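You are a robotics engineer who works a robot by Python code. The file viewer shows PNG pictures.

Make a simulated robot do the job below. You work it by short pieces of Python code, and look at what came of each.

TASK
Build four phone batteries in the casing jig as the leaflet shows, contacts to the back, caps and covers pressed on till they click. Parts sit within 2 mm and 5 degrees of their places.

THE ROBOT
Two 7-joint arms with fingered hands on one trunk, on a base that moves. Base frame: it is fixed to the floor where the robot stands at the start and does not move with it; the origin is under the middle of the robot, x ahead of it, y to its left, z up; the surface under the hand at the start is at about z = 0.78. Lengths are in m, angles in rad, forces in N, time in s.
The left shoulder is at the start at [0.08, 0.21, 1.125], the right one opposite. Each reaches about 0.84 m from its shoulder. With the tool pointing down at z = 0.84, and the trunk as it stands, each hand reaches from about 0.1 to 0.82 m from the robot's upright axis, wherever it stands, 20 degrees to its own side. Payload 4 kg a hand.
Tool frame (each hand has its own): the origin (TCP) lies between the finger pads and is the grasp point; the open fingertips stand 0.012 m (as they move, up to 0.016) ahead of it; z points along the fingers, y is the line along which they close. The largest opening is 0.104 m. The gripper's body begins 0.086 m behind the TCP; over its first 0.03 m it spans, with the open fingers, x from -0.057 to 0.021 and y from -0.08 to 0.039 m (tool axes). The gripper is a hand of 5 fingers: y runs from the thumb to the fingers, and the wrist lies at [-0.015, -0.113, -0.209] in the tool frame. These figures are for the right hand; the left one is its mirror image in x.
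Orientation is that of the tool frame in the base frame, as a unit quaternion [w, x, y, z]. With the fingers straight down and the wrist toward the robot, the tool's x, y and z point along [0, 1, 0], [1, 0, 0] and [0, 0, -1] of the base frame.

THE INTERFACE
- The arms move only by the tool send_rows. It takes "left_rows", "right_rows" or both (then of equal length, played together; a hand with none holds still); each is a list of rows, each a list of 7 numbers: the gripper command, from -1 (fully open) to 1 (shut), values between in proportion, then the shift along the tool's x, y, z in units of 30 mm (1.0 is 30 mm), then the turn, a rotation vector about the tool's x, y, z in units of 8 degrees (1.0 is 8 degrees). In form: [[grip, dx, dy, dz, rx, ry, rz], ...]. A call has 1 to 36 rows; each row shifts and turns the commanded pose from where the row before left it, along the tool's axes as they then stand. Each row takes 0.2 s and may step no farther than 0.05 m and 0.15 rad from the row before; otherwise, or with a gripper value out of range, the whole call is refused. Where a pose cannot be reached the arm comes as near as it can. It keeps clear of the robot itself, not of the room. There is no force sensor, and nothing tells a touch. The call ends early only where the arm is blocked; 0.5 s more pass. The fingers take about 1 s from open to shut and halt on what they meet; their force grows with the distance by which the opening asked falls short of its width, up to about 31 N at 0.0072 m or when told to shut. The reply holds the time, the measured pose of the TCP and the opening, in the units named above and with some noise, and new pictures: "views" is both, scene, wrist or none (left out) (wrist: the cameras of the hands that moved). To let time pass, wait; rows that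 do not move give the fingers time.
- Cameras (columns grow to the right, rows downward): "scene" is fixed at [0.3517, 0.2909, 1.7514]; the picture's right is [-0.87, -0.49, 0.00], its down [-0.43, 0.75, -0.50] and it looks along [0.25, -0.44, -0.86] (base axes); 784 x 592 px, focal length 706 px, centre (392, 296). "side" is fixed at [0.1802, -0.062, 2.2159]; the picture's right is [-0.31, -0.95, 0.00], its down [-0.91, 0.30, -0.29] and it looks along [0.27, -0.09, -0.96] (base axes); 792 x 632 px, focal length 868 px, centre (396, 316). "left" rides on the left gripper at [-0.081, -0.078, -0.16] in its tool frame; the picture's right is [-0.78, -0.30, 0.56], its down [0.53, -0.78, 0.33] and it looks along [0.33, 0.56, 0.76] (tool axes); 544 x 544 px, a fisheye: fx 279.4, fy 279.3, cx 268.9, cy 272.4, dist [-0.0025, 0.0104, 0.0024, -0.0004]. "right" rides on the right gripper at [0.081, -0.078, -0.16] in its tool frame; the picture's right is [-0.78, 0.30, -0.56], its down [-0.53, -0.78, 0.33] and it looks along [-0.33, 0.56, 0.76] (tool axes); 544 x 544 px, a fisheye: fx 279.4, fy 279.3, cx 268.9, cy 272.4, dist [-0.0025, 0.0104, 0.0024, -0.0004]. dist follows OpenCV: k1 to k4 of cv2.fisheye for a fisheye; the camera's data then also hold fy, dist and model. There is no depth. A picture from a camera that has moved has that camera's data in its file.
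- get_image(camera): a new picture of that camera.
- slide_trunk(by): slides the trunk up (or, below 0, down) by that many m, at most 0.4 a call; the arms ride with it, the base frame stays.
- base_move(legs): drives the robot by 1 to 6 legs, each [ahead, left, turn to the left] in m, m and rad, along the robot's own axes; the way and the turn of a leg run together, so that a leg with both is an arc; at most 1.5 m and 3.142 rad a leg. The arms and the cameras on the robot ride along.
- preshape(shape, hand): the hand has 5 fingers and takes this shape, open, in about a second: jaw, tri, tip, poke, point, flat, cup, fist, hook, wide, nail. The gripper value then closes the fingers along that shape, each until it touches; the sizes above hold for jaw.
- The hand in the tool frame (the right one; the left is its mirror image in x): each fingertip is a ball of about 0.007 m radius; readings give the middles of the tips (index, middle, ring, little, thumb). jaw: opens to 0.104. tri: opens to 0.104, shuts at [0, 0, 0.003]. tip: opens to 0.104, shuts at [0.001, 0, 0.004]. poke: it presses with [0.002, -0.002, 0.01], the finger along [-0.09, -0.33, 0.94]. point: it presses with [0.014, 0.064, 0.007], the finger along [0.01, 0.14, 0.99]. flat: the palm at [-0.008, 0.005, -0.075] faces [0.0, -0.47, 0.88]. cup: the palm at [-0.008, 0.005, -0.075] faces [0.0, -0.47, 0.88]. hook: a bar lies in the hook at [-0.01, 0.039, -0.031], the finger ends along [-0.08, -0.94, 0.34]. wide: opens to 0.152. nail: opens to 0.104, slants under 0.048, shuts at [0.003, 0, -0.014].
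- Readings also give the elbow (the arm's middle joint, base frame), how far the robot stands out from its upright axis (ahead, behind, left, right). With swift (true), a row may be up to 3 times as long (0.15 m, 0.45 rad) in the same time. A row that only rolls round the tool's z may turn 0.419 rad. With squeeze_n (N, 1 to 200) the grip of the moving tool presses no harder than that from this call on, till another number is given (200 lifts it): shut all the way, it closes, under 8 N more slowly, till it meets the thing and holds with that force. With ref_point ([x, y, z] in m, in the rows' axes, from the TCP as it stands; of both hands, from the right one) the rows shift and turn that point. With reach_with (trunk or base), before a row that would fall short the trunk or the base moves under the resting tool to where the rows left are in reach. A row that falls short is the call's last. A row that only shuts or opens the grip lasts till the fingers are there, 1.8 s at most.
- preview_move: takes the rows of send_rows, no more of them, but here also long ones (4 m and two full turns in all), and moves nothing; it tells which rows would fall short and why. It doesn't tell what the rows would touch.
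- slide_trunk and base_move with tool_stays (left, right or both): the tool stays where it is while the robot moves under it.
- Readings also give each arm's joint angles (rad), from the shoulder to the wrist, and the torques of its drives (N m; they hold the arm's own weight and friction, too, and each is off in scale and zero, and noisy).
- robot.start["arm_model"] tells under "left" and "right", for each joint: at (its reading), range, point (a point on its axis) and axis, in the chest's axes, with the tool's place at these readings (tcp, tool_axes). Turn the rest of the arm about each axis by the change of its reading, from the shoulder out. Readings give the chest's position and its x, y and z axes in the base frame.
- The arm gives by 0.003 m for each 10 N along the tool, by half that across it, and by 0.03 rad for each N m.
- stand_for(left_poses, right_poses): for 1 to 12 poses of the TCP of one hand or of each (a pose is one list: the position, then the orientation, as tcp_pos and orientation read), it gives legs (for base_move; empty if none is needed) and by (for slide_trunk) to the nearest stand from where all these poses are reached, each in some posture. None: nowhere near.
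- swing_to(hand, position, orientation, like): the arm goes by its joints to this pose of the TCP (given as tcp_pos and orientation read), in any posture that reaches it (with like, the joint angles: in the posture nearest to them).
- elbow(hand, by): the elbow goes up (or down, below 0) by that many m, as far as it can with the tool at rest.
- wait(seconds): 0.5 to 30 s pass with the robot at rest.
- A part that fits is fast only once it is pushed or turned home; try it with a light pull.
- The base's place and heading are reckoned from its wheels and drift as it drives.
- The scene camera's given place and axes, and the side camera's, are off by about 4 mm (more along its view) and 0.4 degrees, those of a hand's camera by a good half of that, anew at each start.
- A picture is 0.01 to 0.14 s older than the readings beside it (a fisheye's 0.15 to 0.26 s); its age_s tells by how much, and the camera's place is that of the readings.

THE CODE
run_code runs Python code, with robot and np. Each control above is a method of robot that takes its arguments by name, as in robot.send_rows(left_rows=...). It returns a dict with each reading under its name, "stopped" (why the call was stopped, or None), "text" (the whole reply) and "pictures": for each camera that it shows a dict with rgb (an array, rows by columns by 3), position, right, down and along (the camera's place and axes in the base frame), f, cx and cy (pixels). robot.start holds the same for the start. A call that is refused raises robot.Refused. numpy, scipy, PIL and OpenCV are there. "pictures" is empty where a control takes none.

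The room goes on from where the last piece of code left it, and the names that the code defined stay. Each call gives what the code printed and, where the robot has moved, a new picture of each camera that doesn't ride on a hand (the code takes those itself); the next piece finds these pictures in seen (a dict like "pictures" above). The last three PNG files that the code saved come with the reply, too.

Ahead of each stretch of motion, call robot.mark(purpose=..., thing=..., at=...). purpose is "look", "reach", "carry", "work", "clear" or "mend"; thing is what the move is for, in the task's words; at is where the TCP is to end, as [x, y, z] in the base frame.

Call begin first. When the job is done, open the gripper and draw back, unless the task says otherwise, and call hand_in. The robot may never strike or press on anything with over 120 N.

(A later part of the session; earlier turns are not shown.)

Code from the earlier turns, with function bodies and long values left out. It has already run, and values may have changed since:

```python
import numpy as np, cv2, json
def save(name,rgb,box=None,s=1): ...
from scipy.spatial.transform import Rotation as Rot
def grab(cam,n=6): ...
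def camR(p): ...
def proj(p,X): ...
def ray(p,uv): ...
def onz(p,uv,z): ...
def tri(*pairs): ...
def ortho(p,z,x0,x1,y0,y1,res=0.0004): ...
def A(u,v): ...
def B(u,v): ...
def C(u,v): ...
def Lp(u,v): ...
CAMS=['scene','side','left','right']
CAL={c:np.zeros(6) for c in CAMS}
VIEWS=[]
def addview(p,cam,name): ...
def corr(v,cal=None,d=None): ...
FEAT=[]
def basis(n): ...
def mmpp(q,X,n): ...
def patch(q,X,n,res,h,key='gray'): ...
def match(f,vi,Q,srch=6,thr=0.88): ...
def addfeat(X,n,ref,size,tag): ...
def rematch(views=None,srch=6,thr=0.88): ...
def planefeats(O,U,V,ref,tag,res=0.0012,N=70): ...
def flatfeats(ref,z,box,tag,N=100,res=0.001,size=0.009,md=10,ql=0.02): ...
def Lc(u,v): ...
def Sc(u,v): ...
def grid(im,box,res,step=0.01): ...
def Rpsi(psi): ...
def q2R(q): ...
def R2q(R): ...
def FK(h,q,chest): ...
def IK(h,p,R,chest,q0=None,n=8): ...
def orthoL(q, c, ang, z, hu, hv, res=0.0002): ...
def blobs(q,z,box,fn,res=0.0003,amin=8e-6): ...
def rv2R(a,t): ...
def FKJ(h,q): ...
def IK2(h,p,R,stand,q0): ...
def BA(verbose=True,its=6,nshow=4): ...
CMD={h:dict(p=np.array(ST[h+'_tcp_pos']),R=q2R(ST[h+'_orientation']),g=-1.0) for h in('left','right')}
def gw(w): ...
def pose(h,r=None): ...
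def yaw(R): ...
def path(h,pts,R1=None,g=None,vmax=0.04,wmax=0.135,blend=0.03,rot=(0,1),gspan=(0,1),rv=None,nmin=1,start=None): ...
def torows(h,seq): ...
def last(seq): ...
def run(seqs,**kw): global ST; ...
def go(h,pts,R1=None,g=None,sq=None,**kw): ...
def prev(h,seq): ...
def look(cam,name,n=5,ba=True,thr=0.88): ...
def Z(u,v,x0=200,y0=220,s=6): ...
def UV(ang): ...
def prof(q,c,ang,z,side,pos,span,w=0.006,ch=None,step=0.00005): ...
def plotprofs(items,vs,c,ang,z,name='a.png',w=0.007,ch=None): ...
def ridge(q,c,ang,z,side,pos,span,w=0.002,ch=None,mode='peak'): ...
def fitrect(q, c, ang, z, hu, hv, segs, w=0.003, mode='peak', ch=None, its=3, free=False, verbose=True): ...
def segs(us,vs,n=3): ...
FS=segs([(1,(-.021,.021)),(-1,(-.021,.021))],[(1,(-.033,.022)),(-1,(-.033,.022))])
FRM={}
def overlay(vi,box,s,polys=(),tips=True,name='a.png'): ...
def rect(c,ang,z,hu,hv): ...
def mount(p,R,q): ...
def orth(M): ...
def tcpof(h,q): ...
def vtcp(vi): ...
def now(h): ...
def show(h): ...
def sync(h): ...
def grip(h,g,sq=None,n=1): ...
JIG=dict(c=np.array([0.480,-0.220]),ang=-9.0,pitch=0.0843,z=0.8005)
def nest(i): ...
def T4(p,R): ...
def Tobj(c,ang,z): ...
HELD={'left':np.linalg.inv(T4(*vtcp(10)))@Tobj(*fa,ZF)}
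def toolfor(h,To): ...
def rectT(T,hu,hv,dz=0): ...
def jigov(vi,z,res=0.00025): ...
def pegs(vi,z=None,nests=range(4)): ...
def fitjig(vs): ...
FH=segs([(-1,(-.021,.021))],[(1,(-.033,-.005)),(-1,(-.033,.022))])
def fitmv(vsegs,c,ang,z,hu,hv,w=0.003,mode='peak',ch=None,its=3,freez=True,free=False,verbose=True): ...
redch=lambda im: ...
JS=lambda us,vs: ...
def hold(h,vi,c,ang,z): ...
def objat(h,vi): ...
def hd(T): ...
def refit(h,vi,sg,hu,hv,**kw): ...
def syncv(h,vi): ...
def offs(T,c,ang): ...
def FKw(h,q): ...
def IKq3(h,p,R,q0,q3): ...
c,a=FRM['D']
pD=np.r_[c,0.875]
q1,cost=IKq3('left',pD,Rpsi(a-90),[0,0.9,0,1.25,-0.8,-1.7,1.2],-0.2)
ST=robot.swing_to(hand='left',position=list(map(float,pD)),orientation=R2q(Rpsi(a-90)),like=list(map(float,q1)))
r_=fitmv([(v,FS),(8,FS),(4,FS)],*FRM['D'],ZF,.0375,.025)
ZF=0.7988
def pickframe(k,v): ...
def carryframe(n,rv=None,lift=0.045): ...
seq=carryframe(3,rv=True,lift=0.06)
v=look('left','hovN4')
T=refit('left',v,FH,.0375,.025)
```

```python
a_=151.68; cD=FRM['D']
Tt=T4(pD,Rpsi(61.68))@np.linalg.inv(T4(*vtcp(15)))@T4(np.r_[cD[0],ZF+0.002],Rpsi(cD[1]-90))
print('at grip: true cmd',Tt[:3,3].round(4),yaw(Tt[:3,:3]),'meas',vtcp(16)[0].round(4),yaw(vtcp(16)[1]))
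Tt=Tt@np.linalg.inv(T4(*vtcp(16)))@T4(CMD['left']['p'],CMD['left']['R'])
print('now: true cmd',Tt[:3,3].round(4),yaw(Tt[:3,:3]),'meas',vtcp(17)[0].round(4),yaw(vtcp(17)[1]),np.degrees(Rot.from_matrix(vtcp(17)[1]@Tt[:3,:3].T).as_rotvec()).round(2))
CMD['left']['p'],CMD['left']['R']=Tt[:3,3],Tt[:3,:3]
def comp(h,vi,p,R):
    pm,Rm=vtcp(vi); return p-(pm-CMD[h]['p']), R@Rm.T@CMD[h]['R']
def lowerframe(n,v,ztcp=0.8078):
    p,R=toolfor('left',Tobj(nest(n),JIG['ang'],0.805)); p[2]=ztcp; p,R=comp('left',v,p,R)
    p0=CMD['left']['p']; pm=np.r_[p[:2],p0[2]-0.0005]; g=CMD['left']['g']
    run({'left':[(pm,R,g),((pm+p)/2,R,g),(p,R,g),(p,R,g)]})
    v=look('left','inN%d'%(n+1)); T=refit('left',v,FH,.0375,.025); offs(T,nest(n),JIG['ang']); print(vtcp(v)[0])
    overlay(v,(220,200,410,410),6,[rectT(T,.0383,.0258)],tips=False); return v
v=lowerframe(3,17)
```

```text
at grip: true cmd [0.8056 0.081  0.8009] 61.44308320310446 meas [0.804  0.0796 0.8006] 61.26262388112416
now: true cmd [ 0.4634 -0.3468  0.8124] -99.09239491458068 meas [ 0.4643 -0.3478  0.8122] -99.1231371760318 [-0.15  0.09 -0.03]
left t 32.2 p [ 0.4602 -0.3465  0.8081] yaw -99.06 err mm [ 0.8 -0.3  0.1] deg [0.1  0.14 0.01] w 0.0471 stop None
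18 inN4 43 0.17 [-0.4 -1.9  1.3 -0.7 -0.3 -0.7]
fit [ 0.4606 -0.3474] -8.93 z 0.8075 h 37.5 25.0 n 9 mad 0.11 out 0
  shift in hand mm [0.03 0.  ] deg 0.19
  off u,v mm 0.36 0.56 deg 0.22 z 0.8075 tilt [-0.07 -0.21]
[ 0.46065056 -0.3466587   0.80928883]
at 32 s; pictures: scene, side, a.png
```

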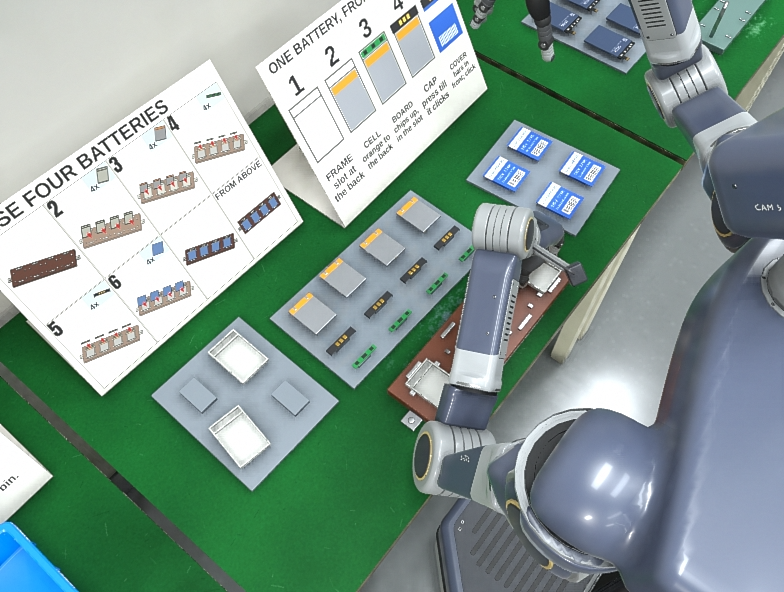

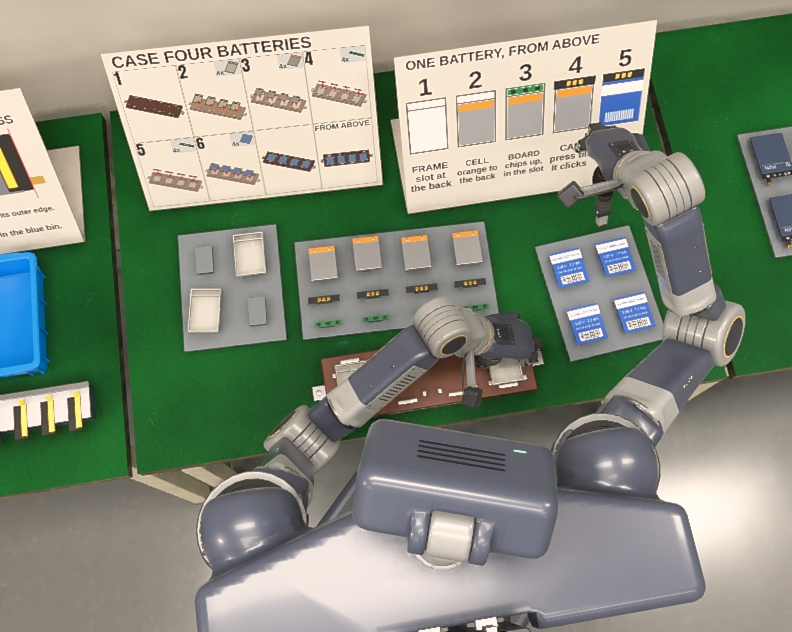

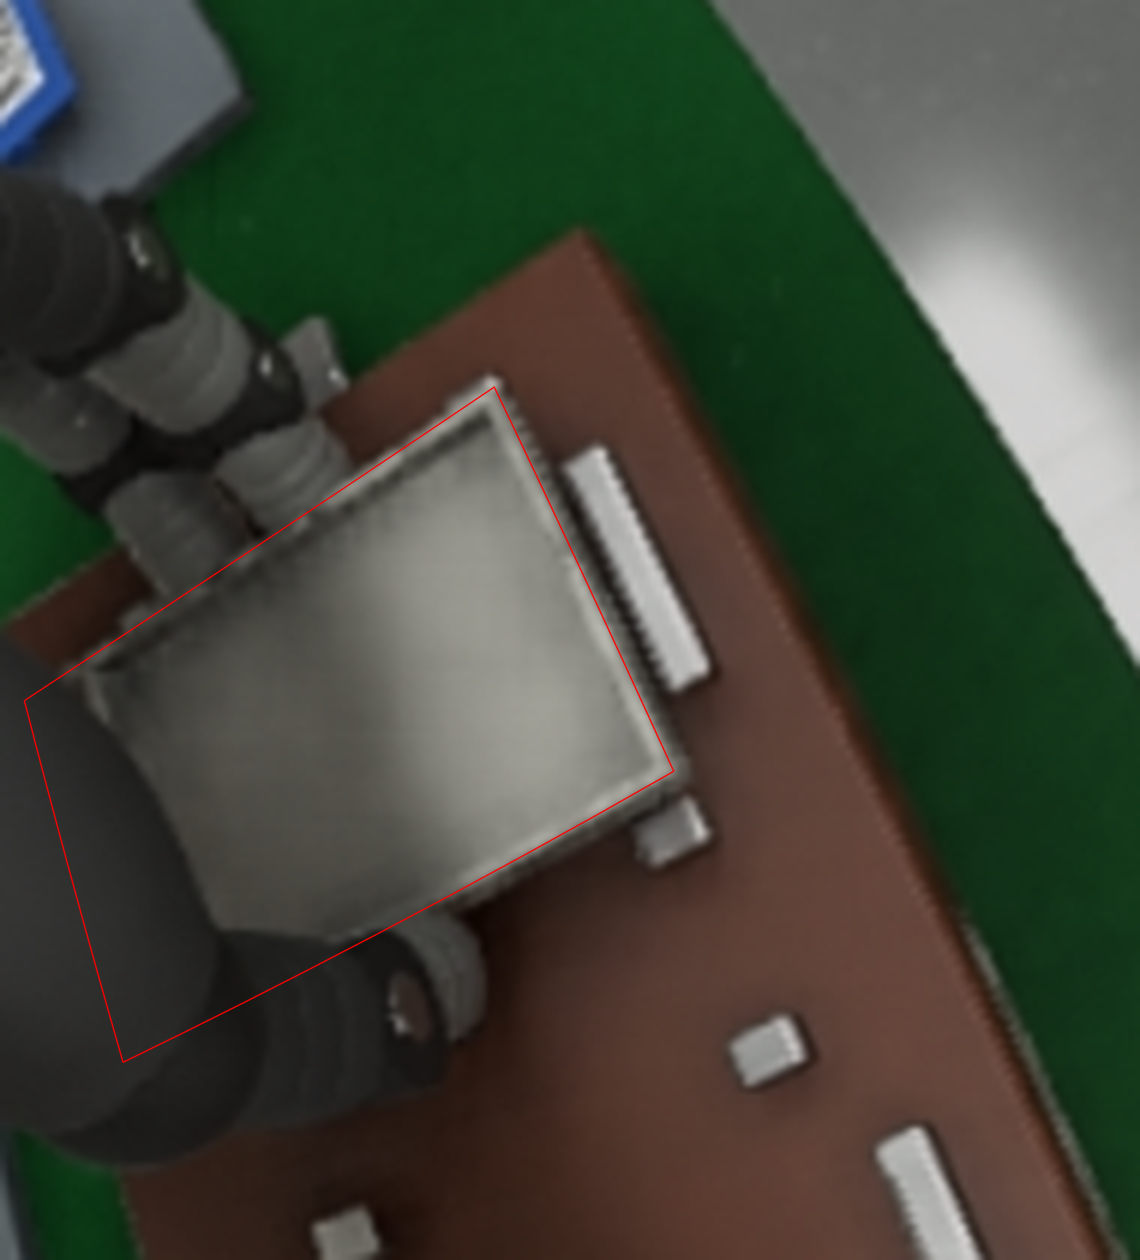

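```python
def release(h,dp,w,sq=None):
    p=CMD[h]['p']+dp; R=CMD[h]['R']; g=CMD[h]['g']
    run({h:[(p,R,g),(p,R,g),(p,R,gw(w-0.004)),(p,R,gw(w))]})
release('left',[-0.0003,-0.0003,-0.0015],0.064)
c,a=FRM['C']; p0=CMD['left']['p']
robot.mark(purpose="reach",thing="third frame",at=[float(c[0]),float(c[1]),0.802])
seq=path('left',[p0+[0,0,0.05],np.r_[c,0.865],np.r_[c,0.84]],Rpsi(a-90),gw(0.066),blend=0.025); prev('left',seq)
run({'left':seq}); print(ST['left_joint angles'],ST['left_elbow'],ST['chest position'])
v=look('left','preC')
FRM['C']=fitmv([(v,FS),(15,FS),(4,FS)],c,a,ZF,.0375,.025)[:2]
s1=addview(grab('scene',5),'scene','s'); s2=addview(grab('side',5),'side','s')
r_=fitmv([(s1,FS),(s2,FS)],nest(3),JIG['ang'],0.8015,.0375,.025,freez=False); offs(Tobj(*r_),nest(3),JIG['ang'])
save('a.png',np.hstack([orthoL(corr(i),nest(3),JIG['ang'],0.801,0.055,0.045) for i in (s1,s2)])); VIEWS.pop();VIEWS.pop()
None
```

```text
left t 34.3 p [ 0.4609 -0.346   0.8087] yaw -99.09 err mm [1.8 0.4 2.2] deg [-0.19  0.04 -0.02] w 0.065 stop None
every row is in reach
left fingertips at the last pose, as now bent (base frame): [[0.766, -0.031, 0.836], [0.783, -0.036, 0.836], [0.808, 0.006, 0.895], [0.819, 0.006, 0.902], [0.79, 0.045, 0.836]]
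left t 38.4 p [0.7836 0.0055 0.8398] yaw -101.24 err mm [ 0.8  0.6 -0.2] deg [ 0.18 -0.02  0.11] w 0.0658 stop None
[0.38, 1.047, -0.394, 0.824, 1.016, -1.841, -1.518] [0.5318, 0.1396, 0.9607] [0.1811, -0.1181, 1.1239]
19 preC 103 0.13 [-1.3  0.3 -0.  -0.3  0.8  0.5]
fit [0.7821 0.005 ] -11.3 z 0.7995 h 37.5 25.0 n 36 mad 0.14 out 0
fit [ 0.4611 -0.3476] -9.18 z 0.8015 h 37.5 25.0 n 24 mad 0.16 out 1
  off u,v mm 0.85 0.48 deg -0.03 z 0.8015 tilt [0. 0.]
at 38 s; pictures: scene, side, a.png
```

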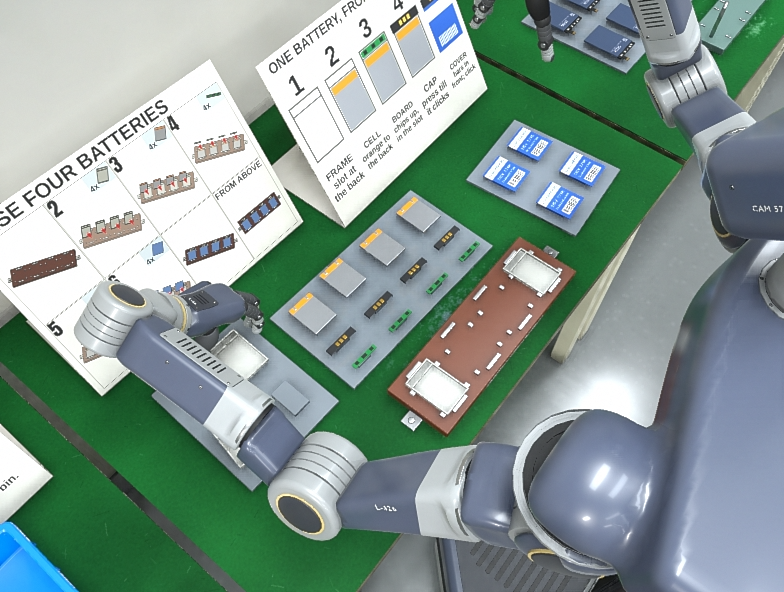

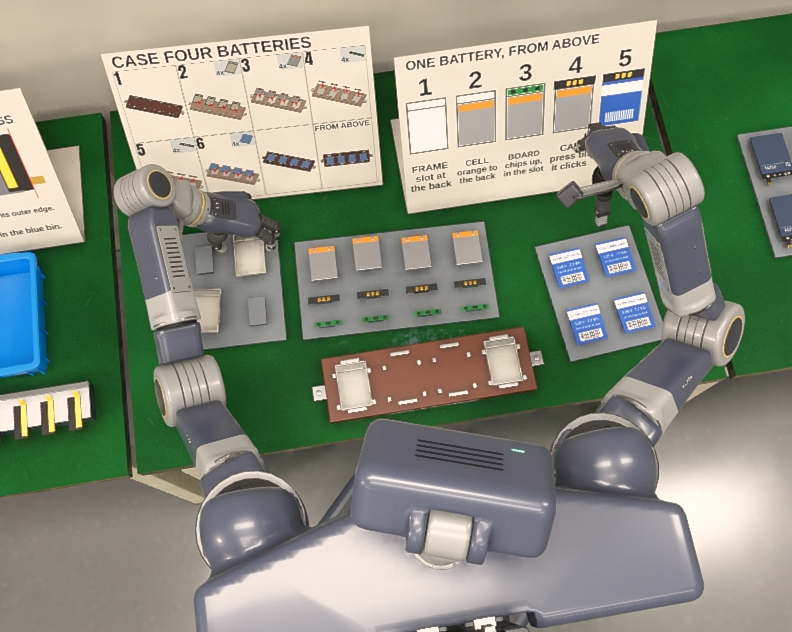

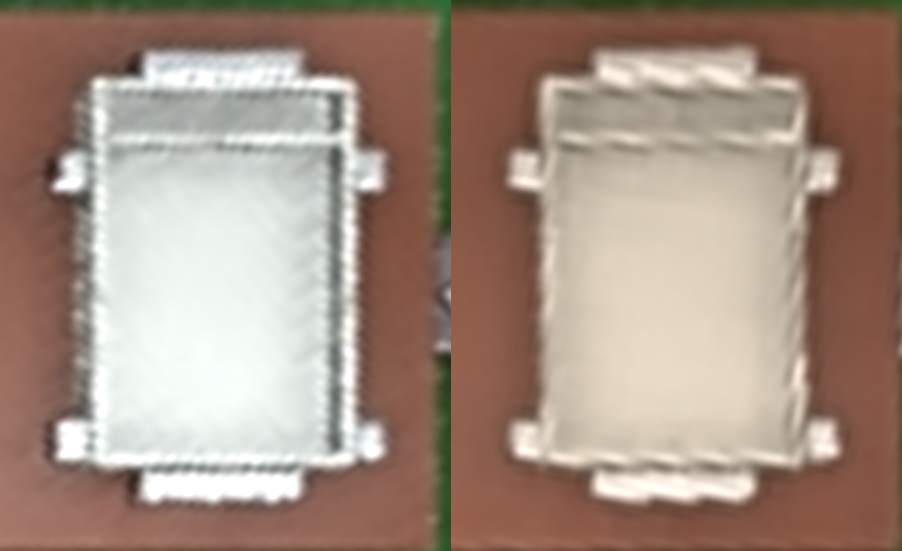

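```python
ZF=0.7995
def pickframe(k,v):
    c,a=FRM[k]; p,R=np.r_[c,ZF+0.0028],Rpsi(a-90); p=p-0.7*(vtcp(v)[0]-CMD['left']['p'])*[1,1,0]
    seq=path('left',[p],R,gw(0.064),vmax=0.02,rot=(0,.5)); seq+=[(p,R,gw(0.060)),(p,R,1.0)]
    run({'left':seq},squeeze_n=7)
    v=look('left','grip'+k); print(vtcp(v)[0],ST['left_joint angles'])
    hold('left',v,*fitmv([(v,FH)],c,a,ZF,.0375,.025,freez=False)); print(HELD['left'][:3].round(4))
    return v
def carryframe(n,lift=0.05):
    p0=CMD['left']['p']; p,R=toolfor('left',Tobj(nest(n),JIG['ang'],0.8095))
    seq=path('left',[p0+[0,0,lift],p+[0,0,lift-0.012],p],R,rot=(.08,.9),blend=0.025)
    return seq+[seq[-1]]*2
v=pickframe('C',19)
assert 0.045<ST['left_gripper_width']<0.052
seq=carryframe(2); prev('left',seq)
robot.mark(purpose="carry",thing="third frame to nest 3",at=[float(nest(2)[0]),float(nest(2)[1]),0.808])
run({'left':seq}); print(ST['left_joint angles'],ST['left_elbow'],ST['chest position'])
v=look('left','hovN3'); fitjig([0,1,2,3,4,5,6,7,8,v]); T=refit('left',v,FH,.0375,.025); offs(T,nest(2),JIG['ang']); print(vtcp(v)[0],CMD['left']['p'])
overlay(v,(220,200,410,410),6,[rectT(T,.0383,.0258)],tips=False)
```

```text
left t 41.3 p [0.7817 0.0043 0.8023] yaw -101.25 err mm [ 0.9 -0.1  0. ] deg [ 0.24 -0.01  0.05] w 0.048 stop None
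20 gripC 79 0.1 [-0.1 -0.9 -0.2 -0.6 -0.6 -0.1]
[0.78188897 0.00365564 0.80301266] [0.38, 0.995, -0.405, 0.792, 0.995, -1.78, -1.574]
fit [0.7818 0.0036] -11.53 z 0.7995 h 37.5 25.0 n 9 mad 0.05 out 0
[[ 1.      0.0053 -0.0001 -0.0001]
 [ 0.0053 -1.     -0.0037  0.0001]
 [-0.0001  0.0037 -1.      0.0035]]
every row is in reach
left fingertips at the last pose, as now bent (base frame): [[0.46, -0.292, 0.809], [0.478, -0.294, 0.81], [0.499, -0.26, 0.873], [0.51, -0.261, 0.879], [0.479, -0.231, 0.81]]
left t 45.4 p [ 0.4758 -0.2644  0.8127] yaw -98.69 err mm [ 1.9 -0.4 -0.3] deg [-0.04 -0.05  0.16] w 0.047 stop None
[-0.115, 0.414, -0.675, 1.838, 0.674, -1.604, -0.532] [0.3968, 0.0643, 0.8439] [0.1809, -0.1184, 1.1249]
21 hovN3 59 0.16 [ 3.6  0.3  5.9 -0.3  0.3  0.5]
{'c': array([ 0.48041978, -0.22194875]), 'ang': np.float64(-9.143071846591381), 'pitch': np.float64(0.08488118717451883), 'z': np.float64(0.8002422497817857)} dims [-0.11 -0.1   0.05 -0.03]
0 13 [0.1  0.01] [0.12 0.19]
1 22 [0.02 0.02] [0.11 0.1 ]
2 9 [-0.03  0.04] [0.06 0.13]
3 24 [ 0.01 -0.11] [0.12 0.17]
4 13 [0.04 0.09] [0.19 0.21]
5 18 [-0.    0.04] [0.17 0.3 ]
6 11 [-0.14 -0.02] [0.11 0.29]
7 7 [-0.07  0.04] [0.09 0.09]
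8 5 [0.12 0.35] [0.06 0.32]
21 7 [-0.1  -0.08] [0.21 0.11]
fit [ 0.4755 -0.2648] -9.68 z 0.8091 h 37.5 25.0 n 9 mad 0.05 out 0
  shift in hand mm [-0.34  0.57] deg -0.31
  off u,v mm 1.99 -0.63 deg -0.53 z 0.8091 tilt [-0.15  0.09]
[ 0.47599633 -0.26524645  0.81262403] [ 0.47381643 -0.26397595  0.81301266]
at 45 s; pictures: scene, side, a.png
```

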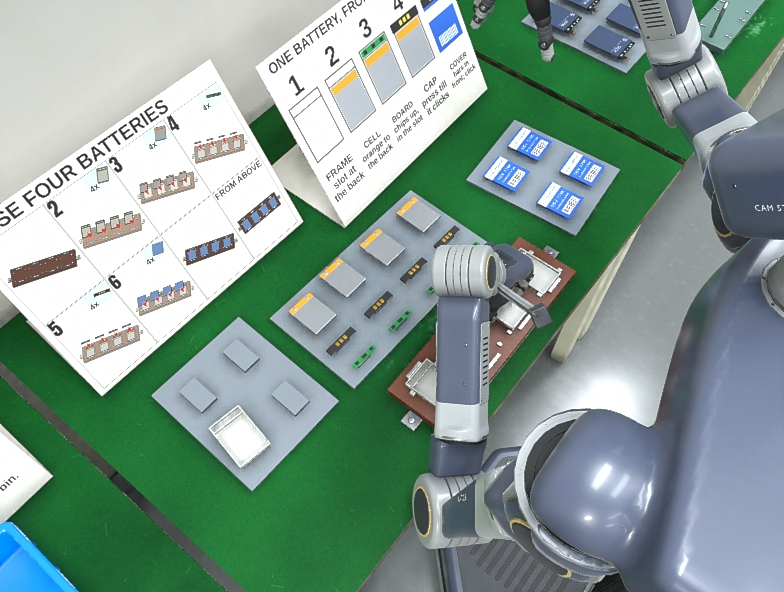

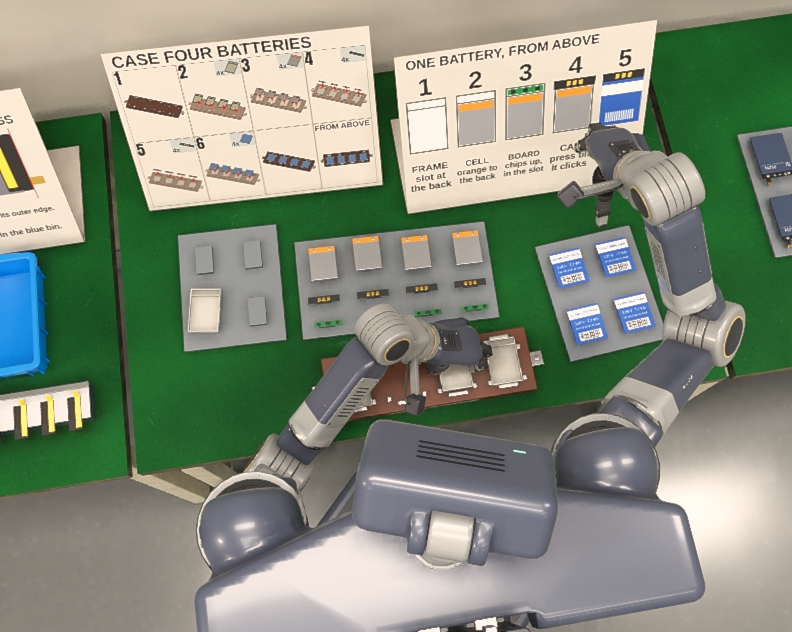

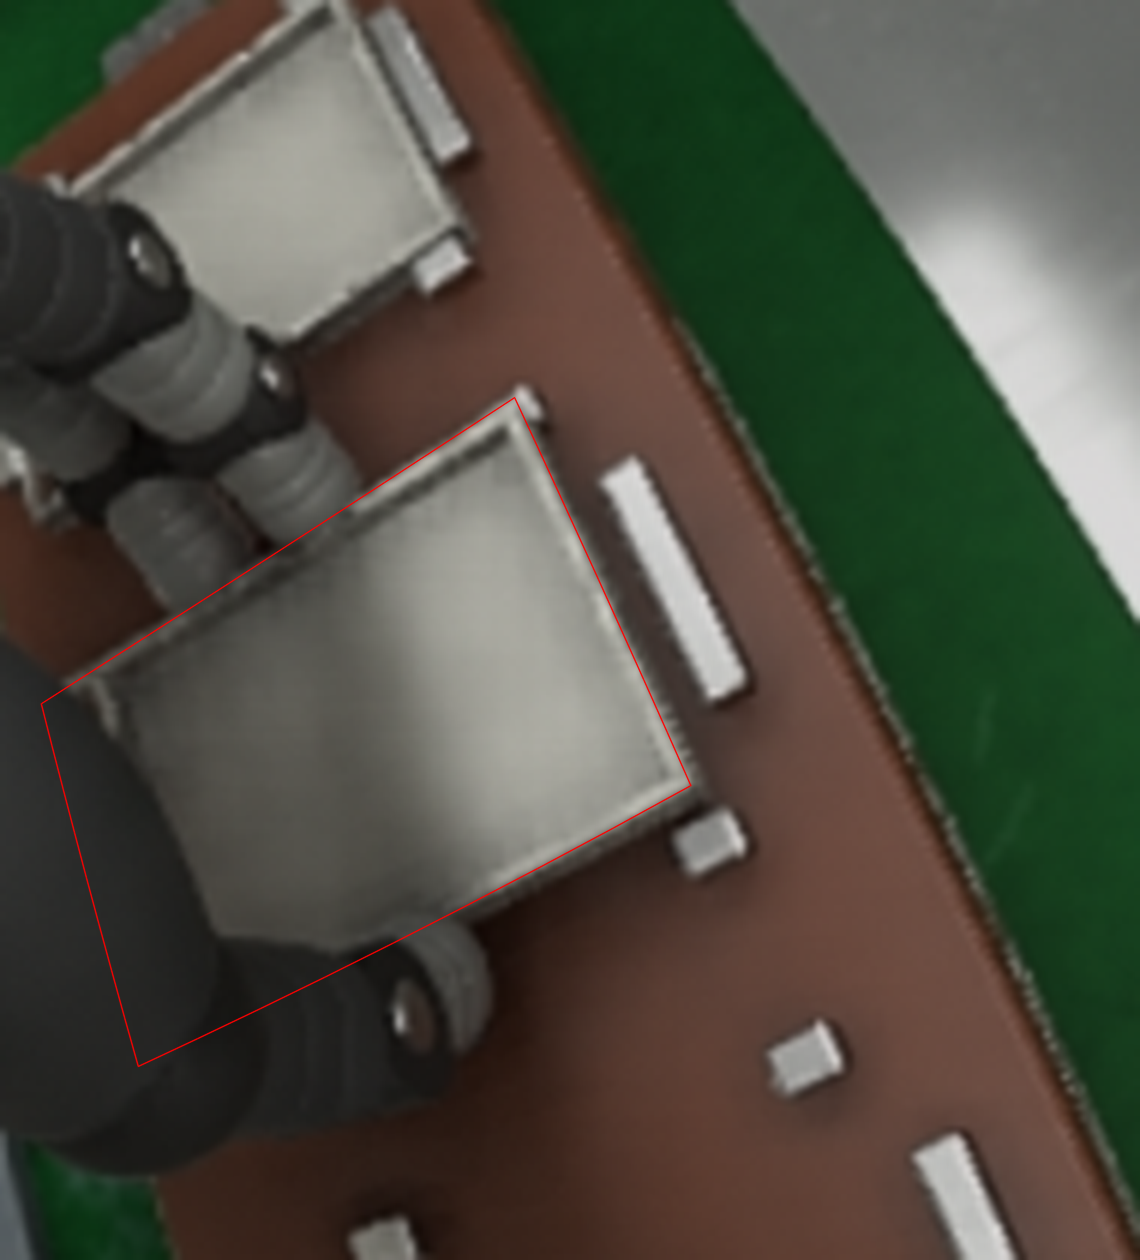

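```python
PRI=[.0025]*3+[.0008]*3
def BA(verbose=True,its=6,nshow=4):
    F=[f for f in FEAT if len(f['obs'])>=2]; nv=len(VIEWS); nf=len(F)
    by=[[] for _ in range(nv)]
    for i,f in enumerate(F):
        for vi,u in f['obs'].items(): by[vi].append((i,u))
    idx=[np.array([i for i,_ in b],int) for b in by]; uvs=[np.array([u for _,u in b]).reshape(-1,2) for b in by]
    cal=np.array([CAL[c] for c in CAMS]); D=np.array([v['d'] for v in VIEWS]); X=np.array([f['X'] for f in F])
    sc_={'scene':[.007]*3+[.005,.005,.007],'side':[.007]*3+[.005,.005,.007],'left':[.003]*3+[.002]*3,'right':[.003]*3+[.002]*3}
    nc=24+6*nv
    for it in range(its):
        Hc=np.zeros((nc,nc)); gc=np.zeros(nc); Hp=np.tile(np.eye(3)*(1/0.05**2),(nf,1,1)); gp=np.zeros((nf,3)); W=np.zeros((nf,3,nc)); errs=[]
        for k,c in enumerate(CAMS):
            w=1/np.array(sc_[c])**2; s=slice(6*k,6*k+6); Hc[s,s]+=np.diag(w); gc[s]-=w*cal[k]
        for vi,v in enumerate(VIEWS):
            w=1/np.array(PRI)**2 if v['cam'] in('left','right') else np.full(6,1e10)
            if v.get('loose'): w=1/np.array([.006]*6)**2
            s2=slice(24+6*vi,30+6*vi); Hc[s2,s2]+=np.diag(w); gc[s2]-=w*D[vi]
            if len(idx[vi])==0: errs.append(np.zeros(0)); continue
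            k=CAMS.index(v['cam']); s=slice(6*k,6*k+6); Xi=X[idx[vi]]
            q=corr(v,cal[k],D[vi]); u0=proj(q,Xi); r=uvs[vi]-u0
            Jc=np.stack([(proj(corr(v,cal[k]+1e-6*e,D[vi]),Xi)-u0)/1e-6 for e in np.eye(6)],-1)
            Jp=np.stack([(proj(q,Xi+1e-6*e)-u0)/1e-6 for e in np.eye(3)],-1)
            e=np.linalg.norm(r,axis=1); errs.append(e); sg=0.25; ww=1/sg**2/(1+(e/(1.5 if (it<1 and its!=4) else 0.3))**2)
            h=np.einsum('n,nai,naj->ij',ww,Jc,Jc); g=np.einsum('n,nai,na->i',ww,Jc,r)
            for a in(s,s2):
                gc[a]+=g
                for b in(s,s2): Hc[a,b]+=h
            Hp[idx[vi]]+=np.einsum('n,nai,naj->nij',ww,Jp,Jp); gp[idx[vi]]+=np.einsum('n,nai,na->ni',ww,Jp,r)
            wv=np.einsum('n,nai,naj->nij',ww,Jp,Jc); W[idx[vi],:,s]+=wv; W[idx[vi],:,s2]+=wv
        Hi=np.linalg.inv(Hp); HW=Hi@W; Sx=Hc-W.reshape(-1,nc).T@HW.reshape(-1,nc)
        dc=np.linalg.solve(Sx,gc-np.einsum('nic,ni->c',HW,gp)); X=X+np.einsum('nij,nj->ni',Hi,gp)-HW@dc
        cal=cal+dc[:24].reshape(4,6); D=D+dc[24:].reshape(-1,6)
    for k,c in enumerate(CAMS): CAL[c]=cal[k]
    for v,d in zip(VIEWS,D): v['d']=d
    for f,x in zip(F,X): f['X']=x
    if verbose:
        sdv=np.sqrt(np.diag(np.linalg.inv(Sx)))
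        if verbose>1:
          for k,c in enumerate(CAMS): print(c,(cal[k]*1e3).round(1),'+-',(sdv[6*k:6*k+6]*1e3).round(1))
        for vi in range(max(0,nv-nshow),nv):
            e=errs[vi]; print(vi,VIEWS[vi]['name'],len(e),np.round(np.median(e),2) if len(e) else None,(VIEWS[vi]['d']*1e3).round(1))
BA(2,nshow=14)
import io,contextlib
def quiet(f,*a,**k):
    with contextlib.redirect_stdout(io.StringIO()): return f(*a,**k)
quiet(fitjig,[0,1,2,3,4,5,6,7,8,21]); print(JIG)
ZF=fitmv([(19,FS),(15,FS),(4,FS)],*FRM['C'],ZF,.0375,.025)[2]
hold('left',20,*fitmv([(20,FH)],*FRM['C'],ZF,.0375,.025,freez=False))
T=refit('left',21,FH,.0375,.025); offs(T,nest(2),JIG['ang'])
v=lowerframe(2,21,0.8082)
```

```text
scene [ 7.8  0.2  2.4 -2.7  1.9  0.6] +- [0.9 0.9 1.  0.9 1.1 1.4]
side [ 4.7  0.8  3.7  3.  -2.7  1. ] +- [1.  0.9 1.  1.3 1.5 1.8]
left [-0.8  1.5  1.   1.9  1.5  0.5] +- [1.  1.  1.1 0.8 0.5 1. ]
right [-1.6 -0.8 -0.2  3.2  0.5 -0.4] +- [1.9 1.9 1.9 1.1 1.  1.2]
8 preA 163 0.09 [ 0.9  1.4 -0.2 -0.  -0.1  0.3]
9 atA 142 0.07 [-1.4  0.7  0.2 -0.6 -0.9 -1.5]
10 gripA 142 0.07 [ 0.1  0.1 -0.   0.1 -0.  -1. ]
11 hovN1 91 0.1 [-1.6  1.  -1.  -0.   0.2 -0.2]
12 hovN1b 92 0.11 [-0.8  0.2  1.1  0.8 -0.9  0.8]
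13 inN1 89 0.11 [ 3.3  2.9 -5.1 -0.6  1.6  0.1]
14 aftN1 117 0.13 [ 0.8 -2.5  0.6  2.1 -0.1 -0.1]
15 preD 15 0.06 [-1.3 -1.1 -2.  -1.   0.3 -0.3]
16 gripD 10 0.04 [-0.6  0.5  0.   0.4 -0.2 -0.1]
17 hovN4 41 0.14 [ 0.1 -2.6 -0.5  0.4  0.   0.8]
18 inN4 43 0.15 [-1.1 -1.9  1.1 -0.7 -0.2 -0.9]
19 preC 103 0.12 [-1.3  0.5 -0.4 -0.2  1.   0.5]
20 gripC 79 0.1 [-0.3 -0.7 -0.6 -0.6 -0.7 -0.1]
21 hovN3 59 0.13 [ 4.   0.1  6.1 -0.3  0.5  0.6]
{'c': array([ 0.48050687, -0.22190322]), 'ang': np.float64(-9.1269145006322), 'pitch': np.float64(0.08485756999335647), 'z': np.float64(0.8005643147869905)}
fit [0.782  0.0052] -11.31 z 0.7996 h 37.5 25.0 n 36 mad 0.11 out 0
fit [0.7818 0.0035] -11.55 z 0.7996 h 37.5 25.0 n 9 mad 0.05 out 0
fit [ 0.4758 -0.2648] -9.79 z 0.8091 h 37.5 25.0 n 9 mad 0.05 out 0
  shift in hand mm [-0.35  0.61] deg -0.36
  off u,v mm 2.12 -0.71 deg -0.66 z 0.8091 tilt [-0.17  0.13]
left t 46.3 p [ 0.4724 -0.2647  0.8087] yaw -98.22 err mm [ 0.5 -1.7  0. ] deg [-0.14 -0.08 -0.04] w 0.047 stop None
22 inN3 59 0.11 [-2.2 -2.4 -0.6 -1.2  0.7 -1. ]
fit [ 0.4737 -0.2634] -8.73 z 0.8067 h 37.5 25.0 n 9 mad 0.06 out 0
  shift in hand mm [0.02 0.09] deg 0.06
  off u,v mm -0.15 0.37 deg 0.4 z 0.8067 tilt [-0.04  0.03]
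[ 0.47404811 -0.26387268  0.81009503]
at 46 s; pictures: scene, side, a.png
```

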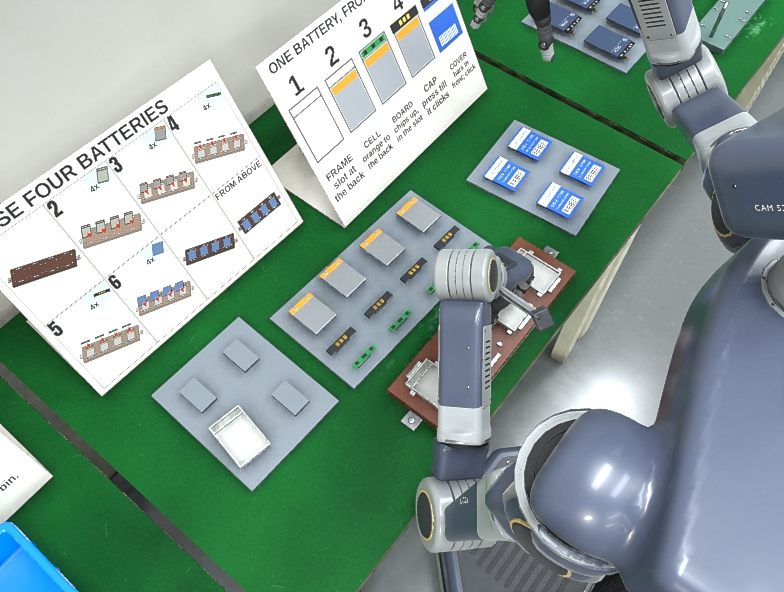

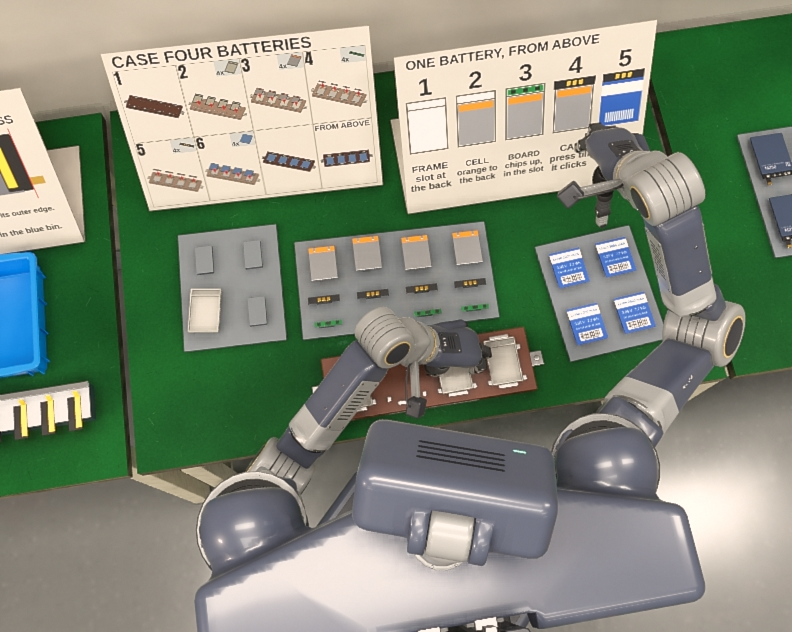

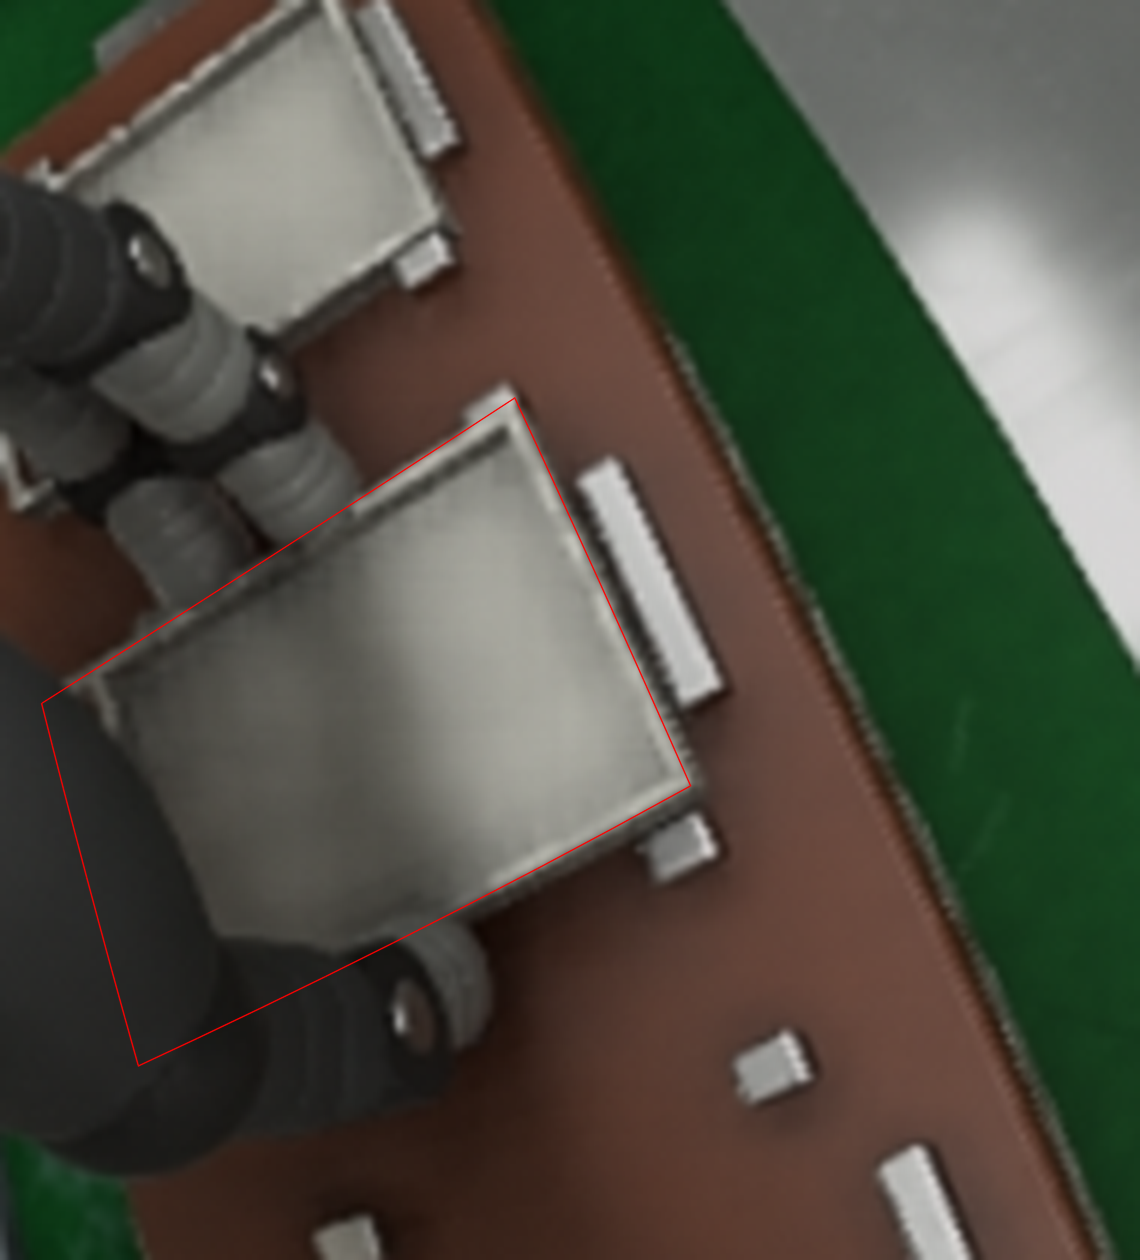

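```python
release('left',[0,-0.0002,-0.0012],0.064)
c,a=FRM['B']; p0=CMD['left']['p']
robot.mark(purpose="reach",thing="fourth frame",at=[float(c[0]),float(c[1]),0.802])
seq=path('left',[p0+[0,0,0.055],np.r_[c,0.868],np.r_[c,0.84]],Rpsi(a-90),gw(0.066),blend=0.025); prev('left',seq)
run({'left':seq}); print(ST['left_joint angles'],ST['left_elbow'],ST['chest position'])
v=look('left','preB')
r_=fitmv([(v,FS),(8,FS),(4,FS),(6,FS)],c,a,ZF,.0375,.025); FRM['B']=r_[:2]; ZF=r_[2]
def fixedlook(n=5): return [addview(grab(c_,n),c_,'s') for c_ in('scene','side')]
def popv(n=2):
    for i in range(n): VIEWS.pop()
s1,s2=fixedlook(); quiet(fitjig,[0,1,2,3,4,5,6,7,8])
r_=fitmv([(s1,FS),(s2,FS)],nest(2),JIG['ang'],0.802,.0375,.025,freez=False); offs(Tobj(*r_),nest(2),JIG['ang'])
save('b.png',np.hstack([orthoL(corr(i),nest(2),JIG['ang'],0.801,0.055,0.045) for i in (s1,s2)])); popv()
v=pickframe('B',v)
assert 0.045<ST['left_gripper_width']<0.052
seq=carryframe(1,0.055); prev('left',seq)
robot.mark(purpose="carry",thing="fourth frame to nest 2",at=[float(nest(1)[0]),float(nest(1)[1]),0.808])
run({'left':seq}); print(ST['left_joint angles'],ST['left_elbow'],ST['chest position'])
v=look('left','hovN2'); quiet(fitjig,[0,1,2,3,4,5,6,7,8,v]); T=refit('left',v,FH,.0375,.025); offs(T,nest(1),JIG['ang']); print(vtcp(v)[0],CMD['left']['p'])
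overlay(v,(220,200,410,410),6,[rectT(T,.0383,.0258)],tips=False)
```

```text
left t 48.4 p [ 0.472  -0.2653  0.8086] yaw -98.21 err mm [ 0.2 -2.1  1. ] deg [-0.26 -0.12 -0.03] w 0.0636 stop None
every row is in reach
left fingertips at the last pose, as now bent (base frame): [[0.686, 0.072, 0.836], [0.703, 0.067, 0.836], [0.732, 0.104, 0.896], [0.743, 0.103, 0.903], [0.72, 0.144, 0.837]]
left t 52.4 p [0.7079 0.1064 0.8417] yaw -108.49 err mm [0.5 0.8 1.7] deg [0.03 0.1  0.1 ] w 0.0649 stop None
[0.918, 1.11, -1.059, 1.107, 1.581, -1.824, -1.585] [0.4657, 0.2754, 0.9817] [0.1799, -0.1179, 1.1249]
23 preB 103 0.1 [-0.3 -0.3 -0.6  1.2  1.3 -0.2]
fit [0.7067 0.1059] -18.63 z 0.8004 h 37.5 25.0 n 48 mad 0.09 out 3
fit [ 0.4742 -0.2636] -8.84 z 0.802 h 37.5 25.0 n 22 mad 0.14 out 0
  off u,v mm 0.7 0.17 deg 0.33 z 0.802 tilt [0. 0.]
left t 54.5 p [0.7079 0.105  0.8028] yaw -108.53 err mm [ 1.7  0.7 -0.4] deg [0.04 0.   0.1 ] w 0.0483 stop None
24 gripB 84 0.11 [ 0.4 -0.4 -1.6 -0.8 -1.3 -0.6]
[0.70727629 0.10413488 0.8041706 ] [0.911, 1.049, -1.082, 1.072, 1.529, -1.773, -1.644]
fit [0.7073 0.1064] -18.97 z 0.8004 h 37.5 25.0 n 9 mad 0.02 out 0
[[ 1.      0.0087 -0.001  -0.0007]
 [ 0.0087 -1.      0.0004 -0.0021]
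 [-0.001  -0.0004 -1.      0.0037]]
every row is in reach
left fingertips at the last pose, as now bent (base frame): [[0.473, -0.21, 0.809], [0.49, -0.213, 0.809], [0.513, -0.178, 0.87], [0.524, -0.179, 0.876], [0.492, -0.149, 0.81]]
left t 58.8 p [ 0.4874 -0.182   0.8144] yaw -98.81 err mm [-0.   0.1  1.2] deg [ 0.11 -0.12 -0.15] w 0.0 stop None
[0.681, 0.677, -1.438, 2.004, 1.035, -1.407, -0.454] [0.4409, 0.1894, 0.8919] [0.1798, -0.1179, 1.1257]
25 hovN2 77 0.13 [-1.3  0.2 -1.  -0.2  0.1  0.8]
fit [ 0.4883 -0.1815] -16.22 z 0.81 h 37.5 25.0 n 5 mad 0.03 out 1
  shift in hand mm [ 0.8  -1.55] deg -6.99
  off u,v mm 1.58 -1.36 deg -7.05 z 0.81 tilt [-0.13 -0.15]
[ 0.48790198 -0.18219651  0.81374991] [ 0.48743261 -0.18207795  0.8132455 ]
at 59 s; pictures: scene, side, b.png, a.png
```

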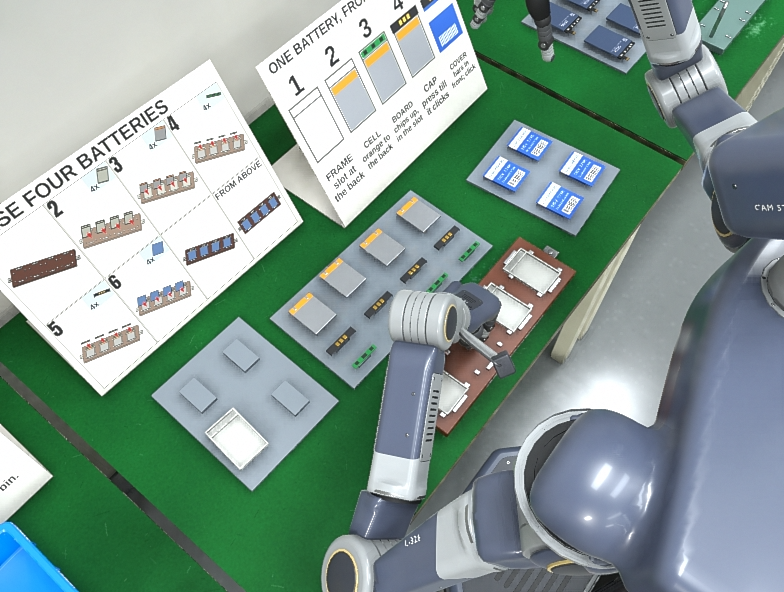

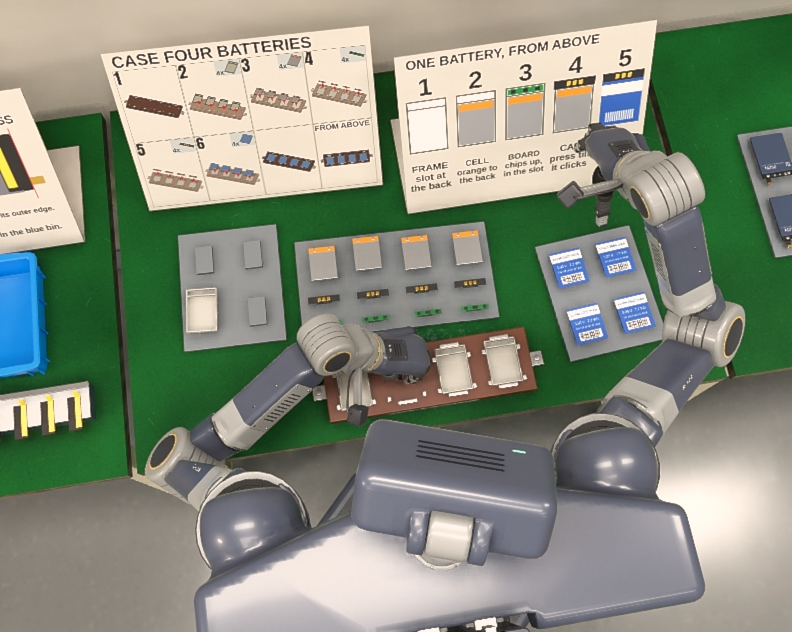

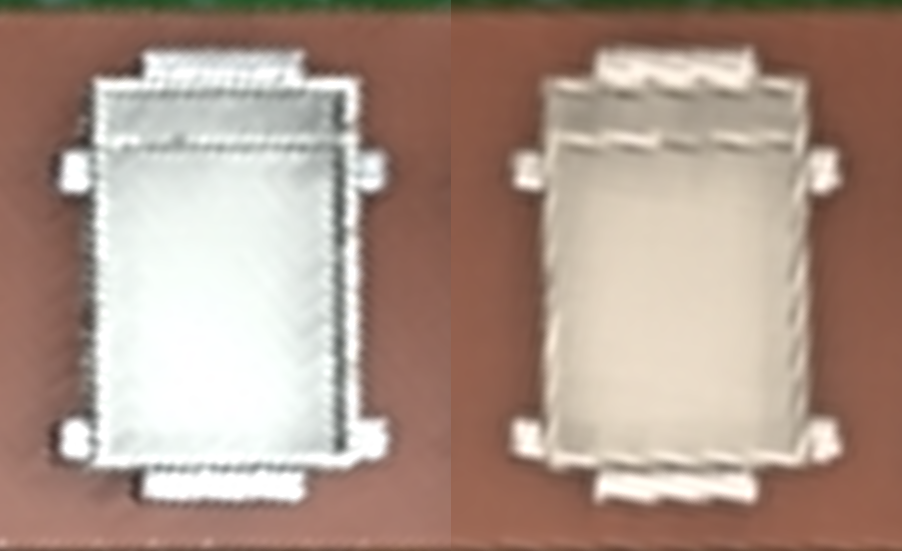

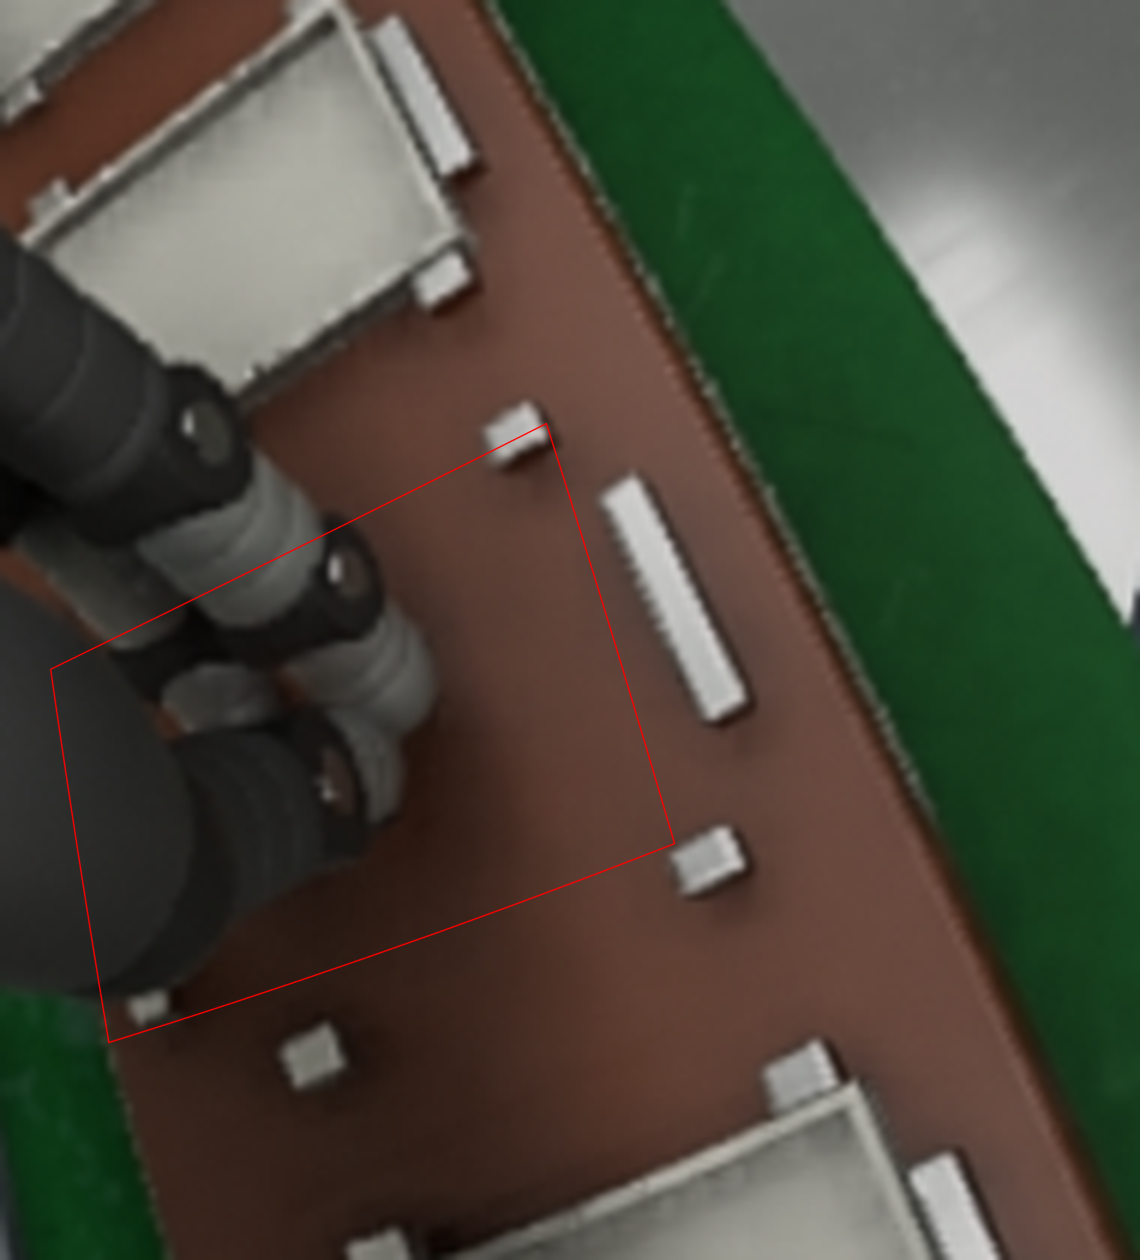

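```python
s1,s2=fixedlook()
save('b.png',np.hstack([orthoL(corr(i),FRM['B'][0],-18.6,0.8,0.055,0.05) for i in (s1,s2)]))
c0=FRM['B'][0]+0.006*UV(-18.6)[1][:2]
r_=fitmv([(s1,FS),(s2,FS)],c0,-18.6,ZF,.0375,.025,w=0.005,freez=False,its=5); fitmv([(s1,FS)],*r_,.0375,.025,freez=False,free=True); fitmv([(s2,FS)],*r_,.0375,.025,freez=False,free=True); popv()
```

```text
fit [0.7085 0.1104] -14.19 z 0.8004 h 37.5 25.0 n 24 mad 0.09 out 0
fit [0.7084 0.1105] -14.23 z 0.8004 h 37.53 25.12 n 12 mad 0.02 out 0
fit [0.7086 0.1103] -14.29 z 0.8004 h 37.44 25.12 n 12 mad 0.05 out 0
at 59 s; pictures: b.png
```

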